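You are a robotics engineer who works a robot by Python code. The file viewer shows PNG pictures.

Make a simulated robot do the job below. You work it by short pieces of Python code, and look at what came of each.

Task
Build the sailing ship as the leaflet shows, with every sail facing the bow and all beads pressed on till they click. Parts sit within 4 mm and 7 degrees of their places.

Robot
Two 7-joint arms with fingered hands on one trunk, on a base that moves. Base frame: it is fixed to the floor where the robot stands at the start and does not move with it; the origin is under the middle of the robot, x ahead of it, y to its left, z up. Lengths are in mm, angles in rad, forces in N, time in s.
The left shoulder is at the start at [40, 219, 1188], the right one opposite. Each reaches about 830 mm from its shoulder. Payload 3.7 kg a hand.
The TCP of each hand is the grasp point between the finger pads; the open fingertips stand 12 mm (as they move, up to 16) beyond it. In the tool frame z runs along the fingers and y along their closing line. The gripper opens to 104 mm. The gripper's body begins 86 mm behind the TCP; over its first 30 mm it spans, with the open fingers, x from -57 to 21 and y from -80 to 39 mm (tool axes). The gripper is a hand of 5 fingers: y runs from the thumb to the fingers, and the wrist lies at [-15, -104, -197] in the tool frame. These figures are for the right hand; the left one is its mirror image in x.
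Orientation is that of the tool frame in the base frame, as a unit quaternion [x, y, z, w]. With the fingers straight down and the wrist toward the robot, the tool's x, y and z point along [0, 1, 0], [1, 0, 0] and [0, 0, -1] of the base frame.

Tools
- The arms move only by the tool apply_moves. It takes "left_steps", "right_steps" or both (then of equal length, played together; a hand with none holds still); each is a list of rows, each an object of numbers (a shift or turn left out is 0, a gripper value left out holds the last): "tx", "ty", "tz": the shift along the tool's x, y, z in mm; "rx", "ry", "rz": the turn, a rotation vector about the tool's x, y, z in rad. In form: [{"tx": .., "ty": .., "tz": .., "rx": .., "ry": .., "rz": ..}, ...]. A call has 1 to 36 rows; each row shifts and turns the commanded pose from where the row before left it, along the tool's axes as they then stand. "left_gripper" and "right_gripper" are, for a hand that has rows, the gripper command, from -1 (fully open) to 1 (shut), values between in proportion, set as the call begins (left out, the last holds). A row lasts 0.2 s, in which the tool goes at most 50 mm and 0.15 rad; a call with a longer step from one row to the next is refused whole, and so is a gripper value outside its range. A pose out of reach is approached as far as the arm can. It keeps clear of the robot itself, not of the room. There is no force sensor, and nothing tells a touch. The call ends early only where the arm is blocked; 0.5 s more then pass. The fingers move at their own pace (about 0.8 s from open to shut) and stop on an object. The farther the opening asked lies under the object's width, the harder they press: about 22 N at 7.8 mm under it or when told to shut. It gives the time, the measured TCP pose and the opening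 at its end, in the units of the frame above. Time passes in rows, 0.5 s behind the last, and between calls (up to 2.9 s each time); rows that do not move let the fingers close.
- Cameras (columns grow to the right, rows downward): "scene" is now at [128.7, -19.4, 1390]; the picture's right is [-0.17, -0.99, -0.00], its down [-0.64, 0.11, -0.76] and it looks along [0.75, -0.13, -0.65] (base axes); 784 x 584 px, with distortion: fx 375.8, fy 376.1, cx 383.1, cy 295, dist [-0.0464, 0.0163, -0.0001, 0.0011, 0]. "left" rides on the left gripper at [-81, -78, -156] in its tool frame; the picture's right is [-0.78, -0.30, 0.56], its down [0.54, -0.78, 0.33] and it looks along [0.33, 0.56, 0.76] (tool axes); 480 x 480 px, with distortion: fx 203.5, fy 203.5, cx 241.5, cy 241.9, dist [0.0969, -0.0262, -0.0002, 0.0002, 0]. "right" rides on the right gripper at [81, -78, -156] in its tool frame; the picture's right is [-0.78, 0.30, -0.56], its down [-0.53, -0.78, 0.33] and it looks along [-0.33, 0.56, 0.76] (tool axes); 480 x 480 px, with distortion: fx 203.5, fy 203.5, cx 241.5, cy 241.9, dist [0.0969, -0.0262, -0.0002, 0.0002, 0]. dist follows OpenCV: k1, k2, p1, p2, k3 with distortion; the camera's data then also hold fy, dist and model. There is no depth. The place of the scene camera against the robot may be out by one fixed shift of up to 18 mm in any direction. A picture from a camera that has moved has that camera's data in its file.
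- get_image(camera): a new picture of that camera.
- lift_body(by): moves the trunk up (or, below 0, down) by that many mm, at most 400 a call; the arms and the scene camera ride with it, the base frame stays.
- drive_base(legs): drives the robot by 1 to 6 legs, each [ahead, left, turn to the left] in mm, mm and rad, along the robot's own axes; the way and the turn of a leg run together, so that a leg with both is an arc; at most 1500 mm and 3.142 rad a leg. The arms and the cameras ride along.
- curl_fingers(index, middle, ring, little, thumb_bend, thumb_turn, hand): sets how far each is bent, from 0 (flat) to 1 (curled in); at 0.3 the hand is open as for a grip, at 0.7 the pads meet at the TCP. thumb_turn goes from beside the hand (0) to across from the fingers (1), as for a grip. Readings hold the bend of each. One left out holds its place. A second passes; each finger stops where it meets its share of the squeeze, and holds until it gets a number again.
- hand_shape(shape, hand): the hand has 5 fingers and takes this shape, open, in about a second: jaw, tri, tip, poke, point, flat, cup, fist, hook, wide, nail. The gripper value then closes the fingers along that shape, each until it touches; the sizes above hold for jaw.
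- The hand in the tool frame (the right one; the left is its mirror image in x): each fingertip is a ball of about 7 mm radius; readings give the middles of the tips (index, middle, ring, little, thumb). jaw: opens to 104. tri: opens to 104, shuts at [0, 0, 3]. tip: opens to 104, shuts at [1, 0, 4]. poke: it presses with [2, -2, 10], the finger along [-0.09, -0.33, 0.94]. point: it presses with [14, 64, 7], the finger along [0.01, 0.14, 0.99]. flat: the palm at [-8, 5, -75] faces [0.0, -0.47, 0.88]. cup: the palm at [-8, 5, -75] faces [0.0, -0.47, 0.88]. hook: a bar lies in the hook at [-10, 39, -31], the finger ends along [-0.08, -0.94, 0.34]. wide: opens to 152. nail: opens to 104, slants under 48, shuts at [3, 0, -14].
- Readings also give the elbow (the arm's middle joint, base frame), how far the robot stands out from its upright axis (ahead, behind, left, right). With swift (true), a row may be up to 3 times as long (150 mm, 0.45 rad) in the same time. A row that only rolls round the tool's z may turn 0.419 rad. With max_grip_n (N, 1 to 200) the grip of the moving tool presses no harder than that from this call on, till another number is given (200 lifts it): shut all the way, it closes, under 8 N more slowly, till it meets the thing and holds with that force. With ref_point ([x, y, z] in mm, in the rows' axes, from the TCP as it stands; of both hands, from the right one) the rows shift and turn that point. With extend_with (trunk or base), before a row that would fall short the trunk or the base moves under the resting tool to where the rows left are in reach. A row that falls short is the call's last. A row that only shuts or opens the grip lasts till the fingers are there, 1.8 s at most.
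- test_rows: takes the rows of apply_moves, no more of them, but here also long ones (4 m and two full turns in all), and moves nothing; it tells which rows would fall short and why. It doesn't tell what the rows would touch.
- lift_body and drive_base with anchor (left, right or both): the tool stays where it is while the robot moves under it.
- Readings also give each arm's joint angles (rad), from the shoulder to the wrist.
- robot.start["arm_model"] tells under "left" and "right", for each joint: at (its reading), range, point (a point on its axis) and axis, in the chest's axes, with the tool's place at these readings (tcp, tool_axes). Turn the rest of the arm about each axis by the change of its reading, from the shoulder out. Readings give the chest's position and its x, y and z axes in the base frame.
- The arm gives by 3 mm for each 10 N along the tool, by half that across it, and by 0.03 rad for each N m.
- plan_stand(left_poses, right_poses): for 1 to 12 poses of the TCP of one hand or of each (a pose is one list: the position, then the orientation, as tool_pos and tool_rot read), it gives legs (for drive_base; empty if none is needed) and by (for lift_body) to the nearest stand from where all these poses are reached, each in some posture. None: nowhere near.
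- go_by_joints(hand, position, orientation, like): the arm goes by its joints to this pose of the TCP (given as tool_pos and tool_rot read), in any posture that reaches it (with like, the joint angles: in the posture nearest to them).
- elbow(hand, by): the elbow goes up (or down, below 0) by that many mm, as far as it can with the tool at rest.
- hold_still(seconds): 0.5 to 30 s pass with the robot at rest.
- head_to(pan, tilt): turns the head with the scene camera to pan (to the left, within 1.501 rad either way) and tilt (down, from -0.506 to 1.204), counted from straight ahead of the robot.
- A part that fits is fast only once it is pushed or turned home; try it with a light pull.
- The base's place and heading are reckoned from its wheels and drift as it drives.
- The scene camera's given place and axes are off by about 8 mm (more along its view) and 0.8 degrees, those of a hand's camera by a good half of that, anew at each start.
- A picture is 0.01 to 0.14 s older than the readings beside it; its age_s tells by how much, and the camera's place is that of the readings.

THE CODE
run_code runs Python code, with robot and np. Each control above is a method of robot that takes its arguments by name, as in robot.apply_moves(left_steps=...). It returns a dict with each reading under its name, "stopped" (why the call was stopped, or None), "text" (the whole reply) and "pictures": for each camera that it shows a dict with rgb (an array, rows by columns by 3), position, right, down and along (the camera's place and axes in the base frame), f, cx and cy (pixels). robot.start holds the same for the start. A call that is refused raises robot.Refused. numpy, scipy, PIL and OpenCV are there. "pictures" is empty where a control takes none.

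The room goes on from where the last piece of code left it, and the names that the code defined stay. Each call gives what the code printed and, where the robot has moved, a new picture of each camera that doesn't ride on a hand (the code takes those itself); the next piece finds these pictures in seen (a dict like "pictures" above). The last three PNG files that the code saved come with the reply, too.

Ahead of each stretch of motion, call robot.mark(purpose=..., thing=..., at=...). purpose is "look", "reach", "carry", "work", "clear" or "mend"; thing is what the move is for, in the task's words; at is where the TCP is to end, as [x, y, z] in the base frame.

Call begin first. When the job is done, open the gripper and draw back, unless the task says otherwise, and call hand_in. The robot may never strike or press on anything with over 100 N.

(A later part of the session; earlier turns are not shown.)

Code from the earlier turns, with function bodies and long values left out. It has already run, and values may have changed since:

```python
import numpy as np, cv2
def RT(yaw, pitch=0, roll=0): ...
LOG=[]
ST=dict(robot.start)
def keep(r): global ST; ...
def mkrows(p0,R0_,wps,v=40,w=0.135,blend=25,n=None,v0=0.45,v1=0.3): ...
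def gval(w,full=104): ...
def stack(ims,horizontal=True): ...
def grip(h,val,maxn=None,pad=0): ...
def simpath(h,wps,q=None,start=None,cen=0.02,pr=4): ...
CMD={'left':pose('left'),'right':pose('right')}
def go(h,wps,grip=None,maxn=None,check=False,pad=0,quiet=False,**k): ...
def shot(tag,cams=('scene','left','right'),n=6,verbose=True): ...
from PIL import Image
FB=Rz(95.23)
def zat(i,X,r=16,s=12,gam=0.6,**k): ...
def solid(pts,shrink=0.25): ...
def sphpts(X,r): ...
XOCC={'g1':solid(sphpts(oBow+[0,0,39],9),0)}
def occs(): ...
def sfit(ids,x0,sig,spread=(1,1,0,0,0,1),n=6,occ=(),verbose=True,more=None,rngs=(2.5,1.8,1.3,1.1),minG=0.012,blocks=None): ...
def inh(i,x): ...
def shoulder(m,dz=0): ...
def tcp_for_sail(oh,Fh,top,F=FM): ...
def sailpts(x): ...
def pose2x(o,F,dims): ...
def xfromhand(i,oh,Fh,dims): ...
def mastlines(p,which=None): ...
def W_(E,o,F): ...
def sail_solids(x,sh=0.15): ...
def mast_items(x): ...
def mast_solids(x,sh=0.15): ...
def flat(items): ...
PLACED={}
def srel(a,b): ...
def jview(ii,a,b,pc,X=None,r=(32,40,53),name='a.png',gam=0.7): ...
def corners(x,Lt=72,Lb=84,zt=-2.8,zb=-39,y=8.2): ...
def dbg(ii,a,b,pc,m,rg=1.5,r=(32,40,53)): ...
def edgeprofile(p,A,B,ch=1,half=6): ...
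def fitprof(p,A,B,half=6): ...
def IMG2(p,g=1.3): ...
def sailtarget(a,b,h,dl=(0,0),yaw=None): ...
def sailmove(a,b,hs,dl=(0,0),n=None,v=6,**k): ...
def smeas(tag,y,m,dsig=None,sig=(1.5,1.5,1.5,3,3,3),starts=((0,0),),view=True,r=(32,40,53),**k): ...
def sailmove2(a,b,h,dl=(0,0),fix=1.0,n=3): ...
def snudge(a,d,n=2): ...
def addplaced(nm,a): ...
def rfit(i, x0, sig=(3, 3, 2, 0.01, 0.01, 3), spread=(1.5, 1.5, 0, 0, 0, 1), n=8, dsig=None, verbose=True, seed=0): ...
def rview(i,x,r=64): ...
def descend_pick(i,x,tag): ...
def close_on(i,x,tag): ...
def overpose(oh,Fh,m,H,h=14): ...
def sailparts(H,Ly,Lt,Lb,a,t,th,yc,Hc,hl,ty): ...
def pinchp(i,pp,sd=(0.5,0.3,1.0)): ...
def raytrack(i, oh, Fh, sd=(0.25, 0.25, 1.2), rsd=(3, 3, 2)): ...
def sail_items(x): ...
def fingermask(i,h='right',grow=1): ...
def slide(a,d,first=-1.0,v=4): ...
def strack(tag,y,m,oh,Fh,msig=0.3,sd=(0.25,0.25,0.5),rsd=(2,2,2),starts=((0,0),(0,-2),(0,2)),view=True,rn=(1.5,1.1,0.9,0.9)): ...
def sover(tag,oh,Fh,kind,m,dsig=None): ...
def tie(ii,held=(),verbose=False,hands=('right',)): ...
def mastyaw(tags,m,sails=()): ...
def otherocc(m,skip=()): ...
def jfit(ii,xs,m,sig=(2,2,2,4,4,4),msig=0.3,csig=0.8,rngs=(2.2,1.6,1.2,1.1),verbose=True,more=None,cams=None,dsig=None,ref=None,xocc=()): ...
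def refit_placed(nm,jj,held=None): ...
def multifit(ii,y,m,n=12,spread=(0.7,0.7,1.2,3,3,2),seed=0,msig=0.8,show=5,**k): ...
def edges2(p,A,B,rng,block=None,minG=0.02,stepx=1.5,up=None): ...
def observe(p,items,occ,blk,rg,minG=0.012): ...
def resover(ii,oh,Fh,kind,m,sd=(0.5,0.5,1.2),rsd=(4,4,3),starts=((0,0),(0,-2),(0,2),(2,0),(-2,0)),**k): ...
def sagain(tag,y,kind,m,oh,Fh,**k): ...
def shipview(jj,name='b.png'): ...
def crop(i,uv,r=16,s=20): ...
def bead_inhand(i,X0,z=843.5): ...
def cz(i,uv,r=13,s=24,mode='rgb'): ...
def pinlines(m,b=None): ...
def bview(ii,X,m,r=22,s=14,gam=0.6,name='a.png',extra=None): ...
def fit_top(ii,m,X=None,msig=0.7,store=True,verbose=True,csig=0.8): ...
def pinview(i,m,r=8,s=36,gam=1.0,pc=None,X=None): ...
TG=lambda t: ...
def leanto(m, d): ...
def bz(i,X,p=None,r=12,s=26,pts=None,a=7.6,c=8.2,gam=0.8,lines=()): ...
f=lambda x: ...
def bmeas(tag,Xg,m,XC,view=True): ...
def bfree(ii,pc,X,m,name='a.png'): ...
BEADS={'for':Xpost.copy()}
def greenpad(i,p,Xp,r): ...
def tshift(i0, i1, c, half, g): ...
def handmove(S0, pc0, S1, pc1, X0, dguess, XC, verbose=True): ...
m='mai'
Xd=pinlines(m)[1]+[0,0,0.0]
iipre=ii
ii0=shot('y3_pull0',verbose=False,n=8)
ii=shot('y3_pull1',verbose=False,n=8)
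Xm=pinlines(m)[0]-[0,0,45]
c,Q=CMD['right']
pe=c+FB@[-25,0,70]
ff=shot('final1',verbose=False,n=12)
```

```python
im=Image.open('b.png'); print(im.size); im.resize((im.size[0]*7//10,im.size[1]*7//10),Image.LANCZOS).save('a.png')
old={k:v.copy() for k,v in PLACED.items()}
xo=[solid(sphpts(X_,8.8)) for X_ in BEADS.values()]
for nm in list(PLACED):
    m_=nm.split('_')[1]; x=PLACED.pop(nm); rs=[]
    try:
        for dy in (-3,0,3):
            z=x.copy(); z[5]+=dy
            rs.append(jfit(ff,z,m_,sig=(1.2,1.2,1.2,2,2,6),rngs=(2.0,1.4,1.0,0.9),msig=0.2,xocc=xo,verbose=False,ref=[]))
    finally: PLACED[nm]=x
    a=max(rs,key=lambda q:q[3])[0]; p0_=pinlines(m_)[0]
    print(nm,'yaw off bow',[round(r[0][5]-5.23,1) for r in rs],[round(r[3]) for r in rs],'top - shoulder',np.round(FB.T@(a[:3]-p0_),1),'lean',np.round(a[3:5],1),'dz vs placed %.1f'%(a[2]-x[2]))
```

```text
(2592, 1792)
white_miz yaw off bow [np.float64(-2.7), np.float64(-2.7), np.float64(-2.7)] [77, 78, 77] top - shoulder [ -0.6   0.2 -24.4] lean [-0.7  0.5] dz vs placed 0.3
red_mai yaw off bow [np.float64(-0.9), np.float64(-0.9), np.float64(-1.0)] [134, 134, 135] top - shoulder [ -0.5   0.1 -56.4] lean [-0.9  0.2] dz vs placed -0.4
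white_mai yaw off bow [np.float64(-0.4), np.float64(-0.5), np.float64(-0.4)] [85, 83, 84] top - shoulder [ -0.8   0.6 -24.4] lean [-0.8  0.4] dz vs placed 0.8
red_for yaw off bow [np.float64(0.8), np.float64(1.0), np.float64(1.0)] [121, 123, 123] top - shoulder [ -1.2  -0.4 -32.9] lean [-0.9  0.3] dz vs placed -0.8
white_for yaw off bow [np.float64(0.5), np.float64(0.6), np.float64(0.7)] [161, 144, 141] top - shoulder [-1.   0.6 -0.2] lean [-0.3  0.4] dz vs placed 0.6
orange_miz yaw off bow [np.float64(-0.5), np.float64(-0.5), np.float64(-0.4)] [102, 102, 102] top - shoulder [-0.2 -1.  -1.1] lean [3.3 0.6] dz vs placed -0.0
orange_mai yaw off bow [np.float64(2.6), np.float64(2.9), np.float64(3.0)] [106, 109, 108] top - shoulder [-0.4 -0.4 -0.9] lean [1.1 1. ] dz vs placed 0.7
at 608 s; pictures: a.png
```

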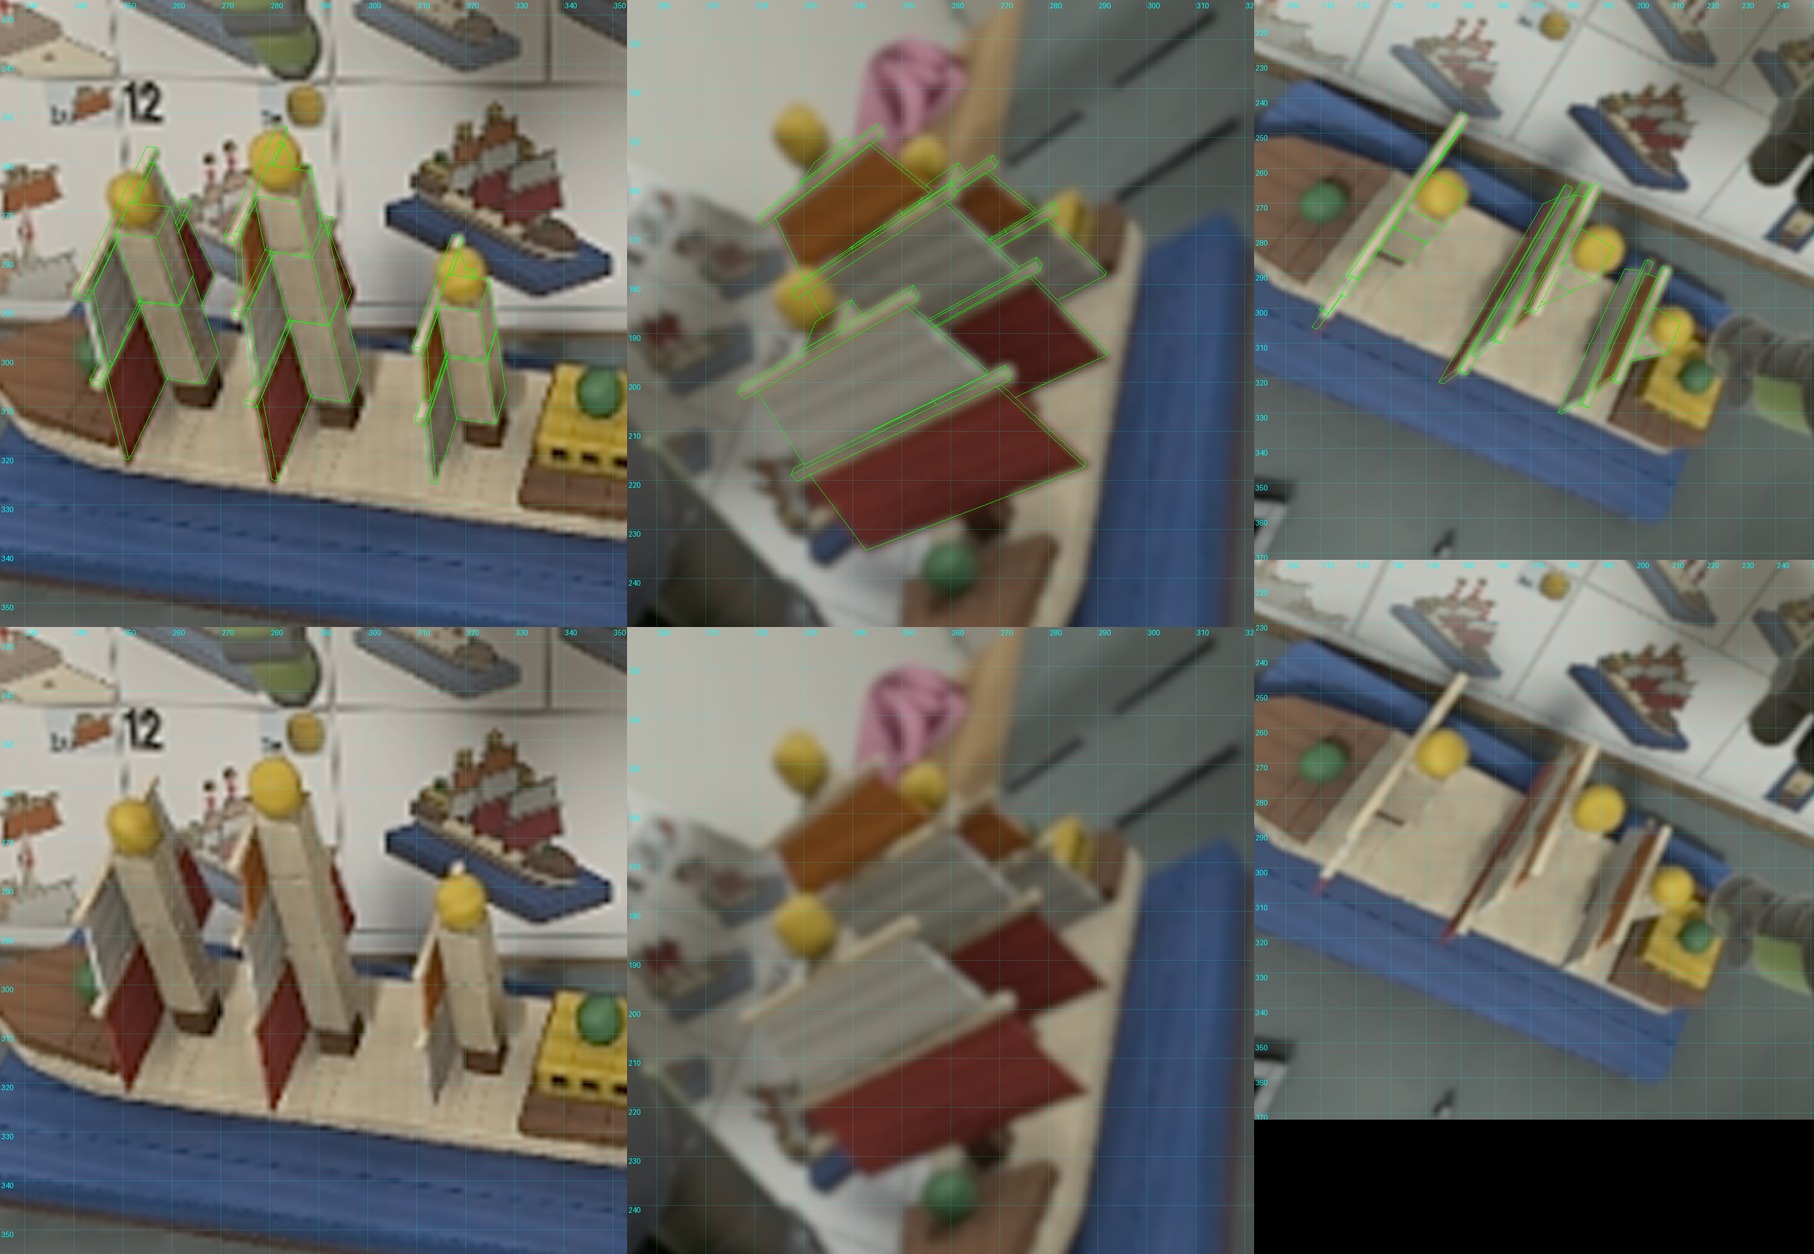

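```python
def full_(i,s=1): 
    a=np.asarray(LOG[i]['rgb']).astype(float)/255; im=Image.fromarray((255*a**0.75).astype(np.uint8)); return im.resize((int(im.size[0]*s),int(im.size[1]*s)),Image.LANCZOS)
stack([full_(TG('y3_hover')['right'],1.9),full_(ff['right'],1.9)]).save('a.png')
full_(TG('y3_hover')['scene']).crop((180,115,440,375)).resize((1560,1560),Image.LANCZOS).save('b.png')
cl,Ql=CMD['left']; cr,Qr=CMD['right']; print(cl,np.round(Ql,2),ST['left_shape'],ST['left_width'])
wl=[(cl+np.array([-70,70,70.]),Ql)]; wr=[((740,-20,1085),RT(12)),((690,-170,1070),RT(30))]
rr=mkrows(cr,Qr,wr); rl=mkrows(cl,Ql,wl,n=len(rr)); print(len(rr),len(rl))
print(robot.test_rows(left_steps=rl,right_steps=rr)['text'][:600])
simpath('right',wr,pr=4); simpath('left',wl,pr=3)
```

```text
[698.01828241 311.38407203 938.61513683] [[ 0.88  0.43  0.18]
 [ 0.47 -0.81 -0.34]
 [ 0.    0.39 -0.92]] poke 0.0
10 10
right hand would fall short: row 7, 8, 9, 10 (row 7: joint 4 at its end (1 is at the shoulder); short by 7.0 mm and 0.017 rad; the last pose is in reach with the trunk moved by -100.0 mm; with extend_with the robot looks for a place from which the rows are in reach)
left fingertips at the last pose, as now bent (base frame): [[624.0, 377.0, 1008.0], [623.0, 404.0, 1052.0], [635.0, 417.0, 1058.0], [643.0, 426.0, 1064.0], [612.0, 394.0, 1047.0]]
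right fingertips at the last pose, as now bent (base frame): [[702.0, -151.0, 1065.0], [710.0, -165.0, 1065.0], [691.0, -195.0, 1123.0], [696.0, -206.0,
[ 748.  108. 1078.] 5 [ 1.82  0.34 -1.6   1.74  1.18 -1.77  1.81] err 0.0 elbow [ 740. -193. 1264.]
[ 744.   48. 1081.] 8 [ 1.89  0.54 -1.64  1.97  1.24 -1.73  1.81] err 0.0 elbow [ 748. -256. 1278.]
[ 739.  -12. 1084.] 12 [ 1.96  0.74 -1.67  2.18  1.27 -1.68  1.77] err 0.0 elbow [ 745. -322. 1282.]
[ 724.  -69. 1080.] 18 [ 2.01  0.96 -1.68  2.39  1.29 -1.63  1.66] err 0.0 elbow [ 730. -391. 1273.]
[ 705. -126. 1074.] 25 [ 2.08  1.21 -1.69  2.51  1.36 -1.55  1.43] err 9.0 elbow [ 698. -461. 1251.]
[ 690. -170. 1070.] 30 [ 2.32  1.42 -1.89  2.51  1.49 -1.48  1.13] err 27.4 elbow [ 657. -513. 1230.]
[696. 310. 941.] -62 [ 1.12  0.43 -0.76  0.77  1.9  -1.56 -1.47] err 0.0 elbow [ 368.  333. 1071.]
[670. 337. 966.] -62 [ 1.14  0.5  -0.75  0.81  1.94 -1.62 -1.45] err 0.0 elbow [ 349.  349. 1082.]
[645. 364. 992.] -62 [ 1.18  0.57 -0.75  0.81  1.97 -1.69 -1.45] err 0.0 elbow [ 334.  362. 1097.]
[ 628.  381. 1009.] -62 [ 1.21  0.61 -0.76  0.79  2.   -1.74 -1.45] err 0.0 elbow [ 326.  369. 1107.]
at 608 s; pictures: scene, a.png, b.png
```

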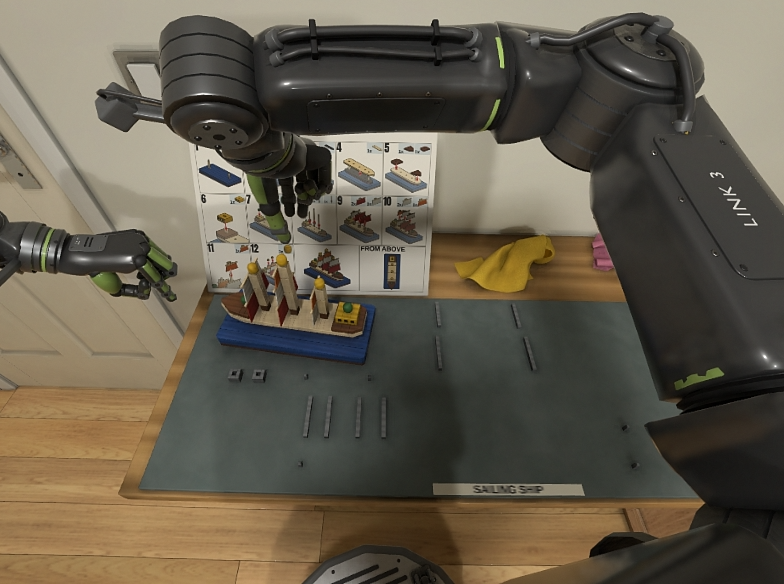

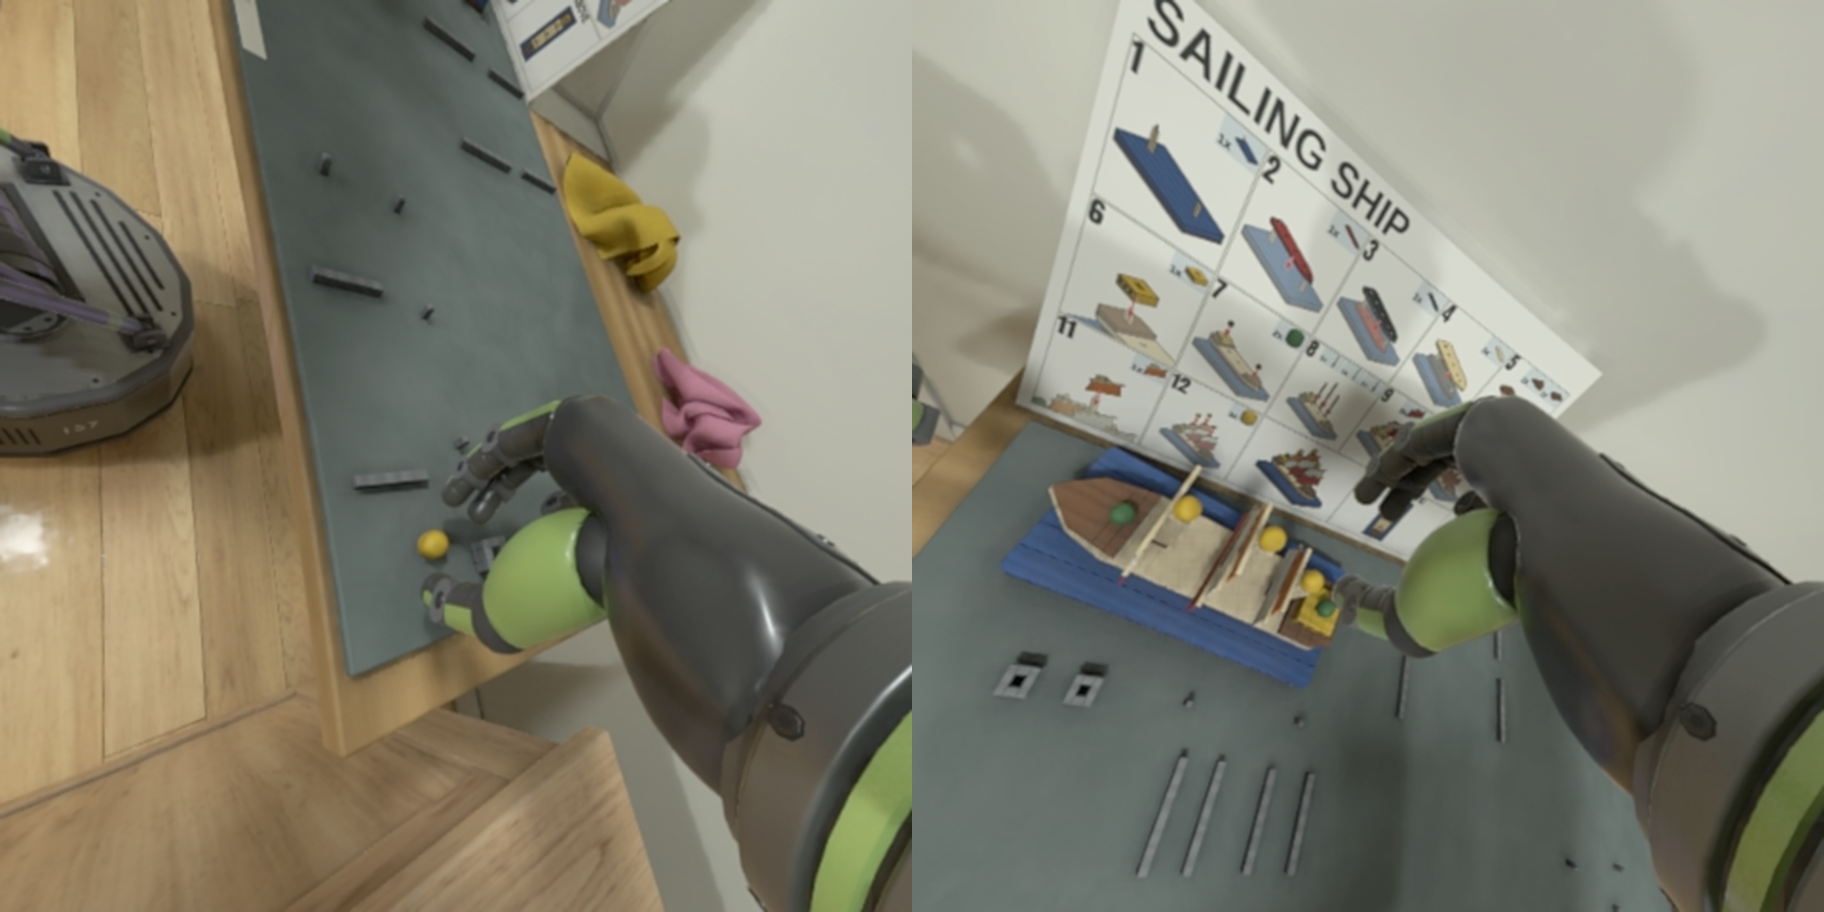

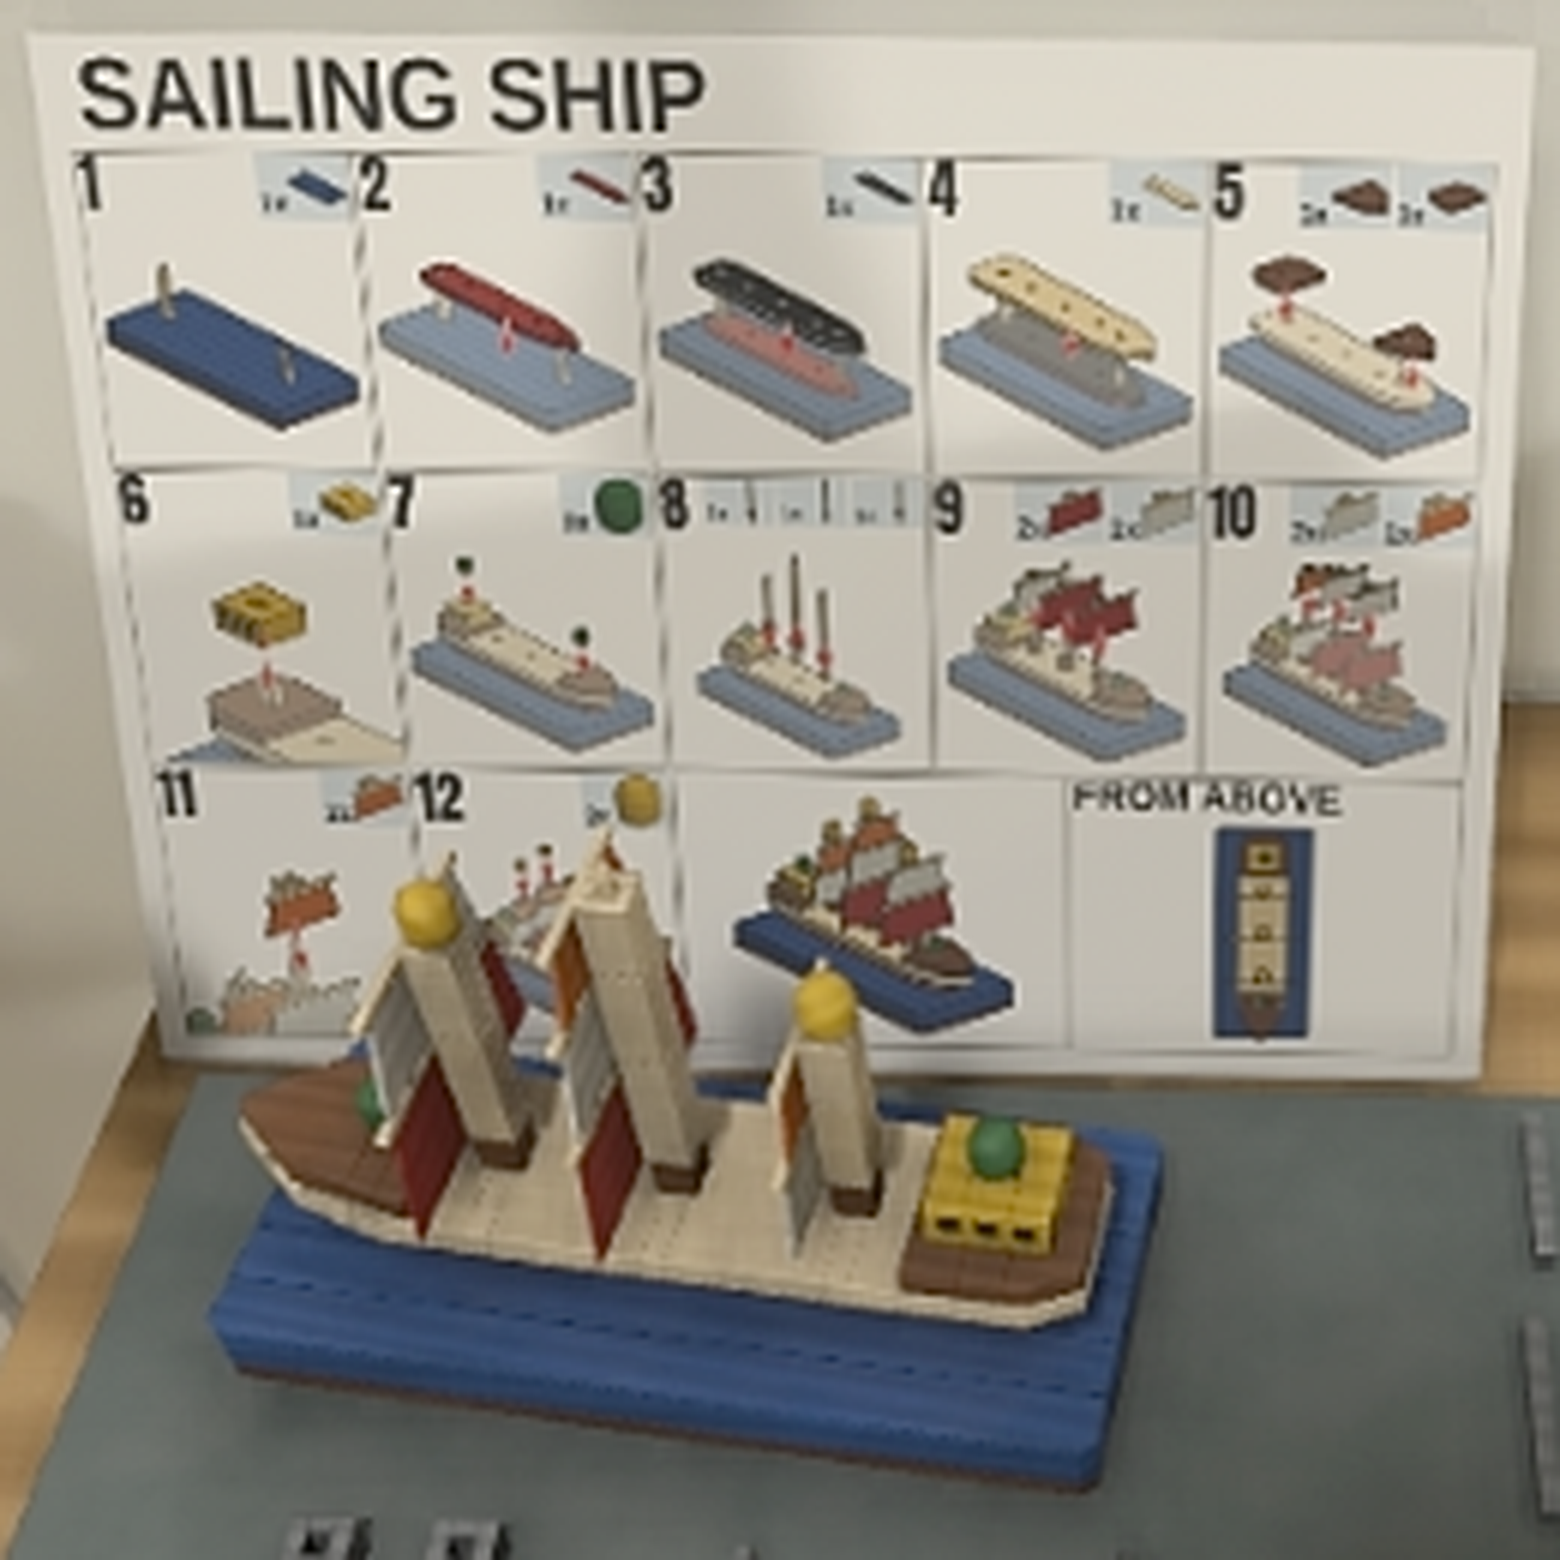

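```python
wr=[((770,-30,1070),RT(12)),((795,-220,1020),RT(24))]
rr=mkrows(cr,Qr,wr); rl=mkrows(cl,Ql,wl,n=len(rr)); print(len(rr),len(rl))
t_=robot.test_rows(left_steps=rl,right_steps=rr)['text']; print(t_[:200])
assert t_.startswith('every row is in reach')
robot.mark(purpose='clear',thing='sailing ship',at=[795.0,-220.0,1020.0])
r=keep(robot.apply_moves(left_steps=rl,right_steps=rr,right_gripper=-1.0,left_gripper=-1.0)); print(r['stopped'])
CMD['right']=(np.array(wr[-1][0],float),wr[-1][1]); CMD['left']=wl[-1]; LEFTP=None
print(ST['left_width'],ST['left_shape'],ST['right_width'],ST['left_tool_pos'],ST['right_tool_pos'])
if ST['left_width']<50: keep(robot.hand_shape(shape='jaw',hand='left')); print(ST['left_width'],ST['left_shape'])
ee=shot('final2',cams=('scene','left'),verbose=False,n=10)
stack([full_(ee['scene']).crop((200,230,390,380)).resize((1140,900),Image.LANCZOS),full_(ee['left']).resize((900,900),Image.LANCZOS)]).resize((1836,810),Image.LANCZOS).save('a.png')
```

```text
11 11
every row is in reach
left fingertips at the last pose, as now bent (base frame): [[624.0, 377.0, 1008.0], [623.0, 404.0, 1052.0], [635.0, 417.0, 1058.0], [643.0, 426.0, 1064.0], [612.0, 394.0, 1047.0
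None
0.0 poke 101.5 [626.4, 379.9, 1009.6] [790.3, -220.0, 1019.2]
98.3 jaw
at 612 s; pictures: scene, a.png
```

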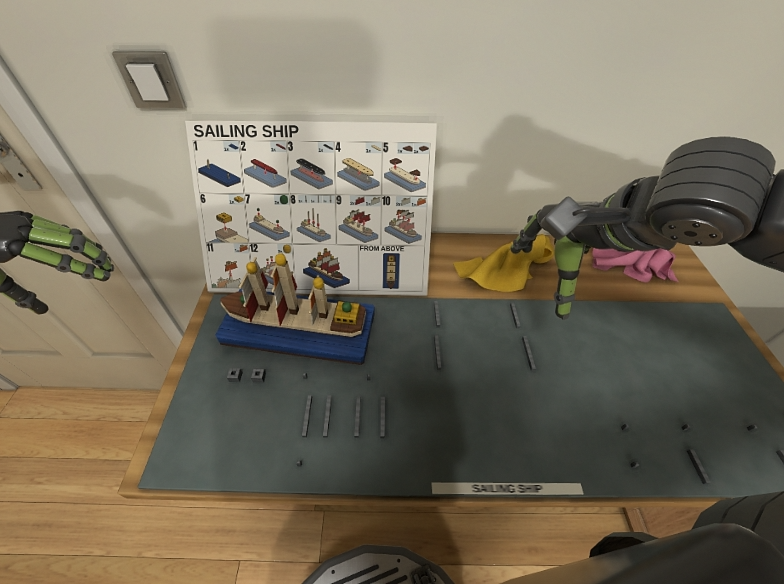

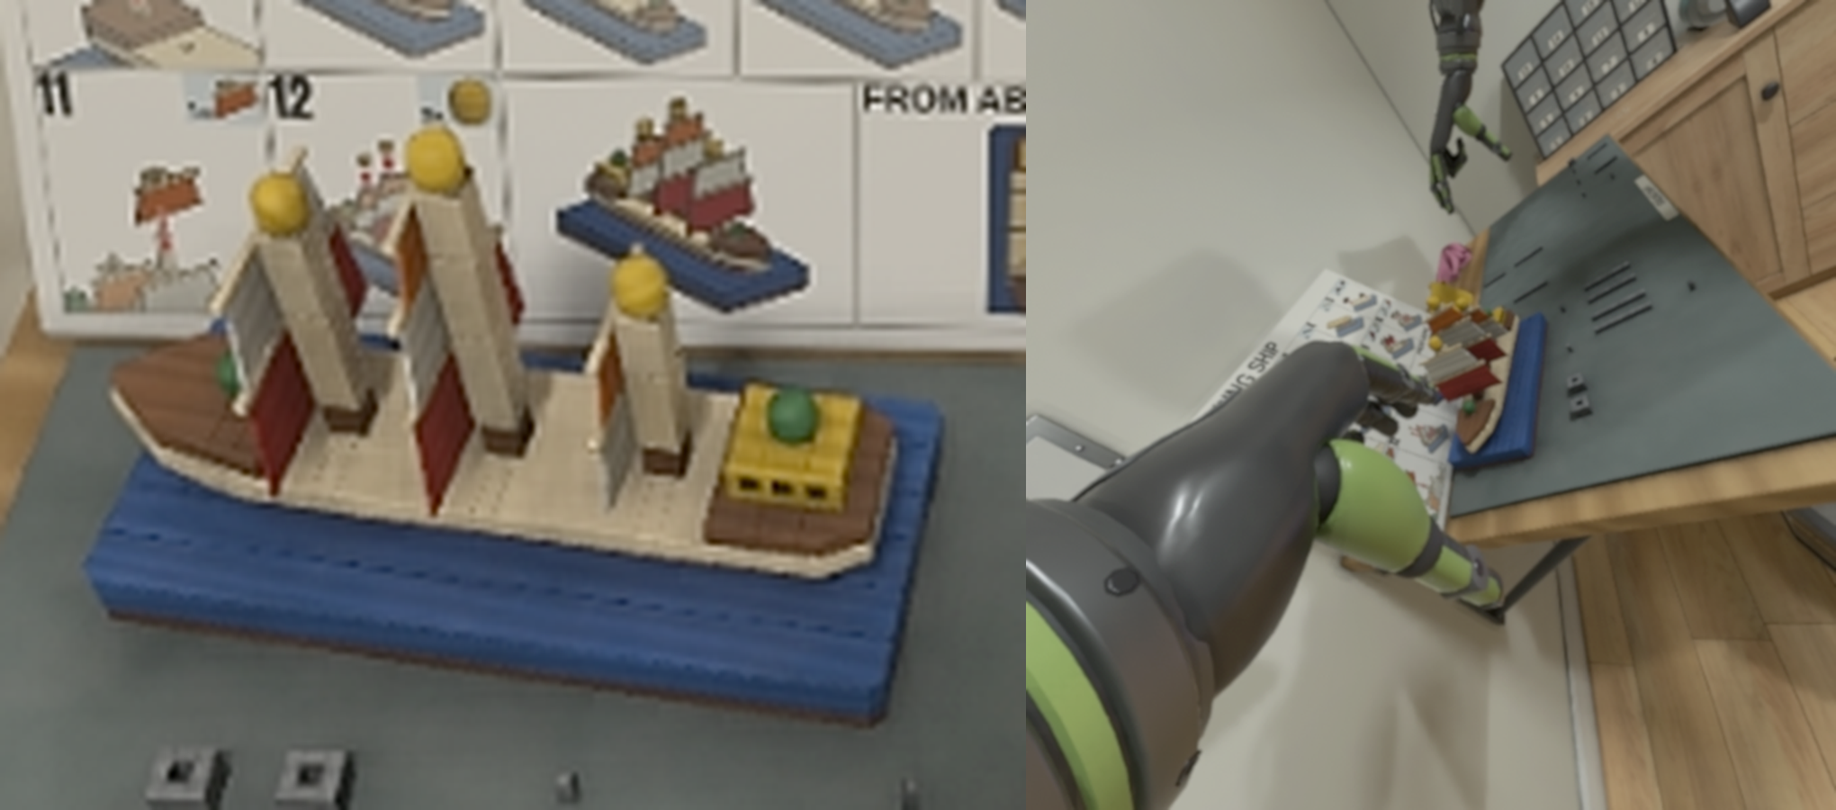

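Request:
hand_in()

```text
Handed in.
```

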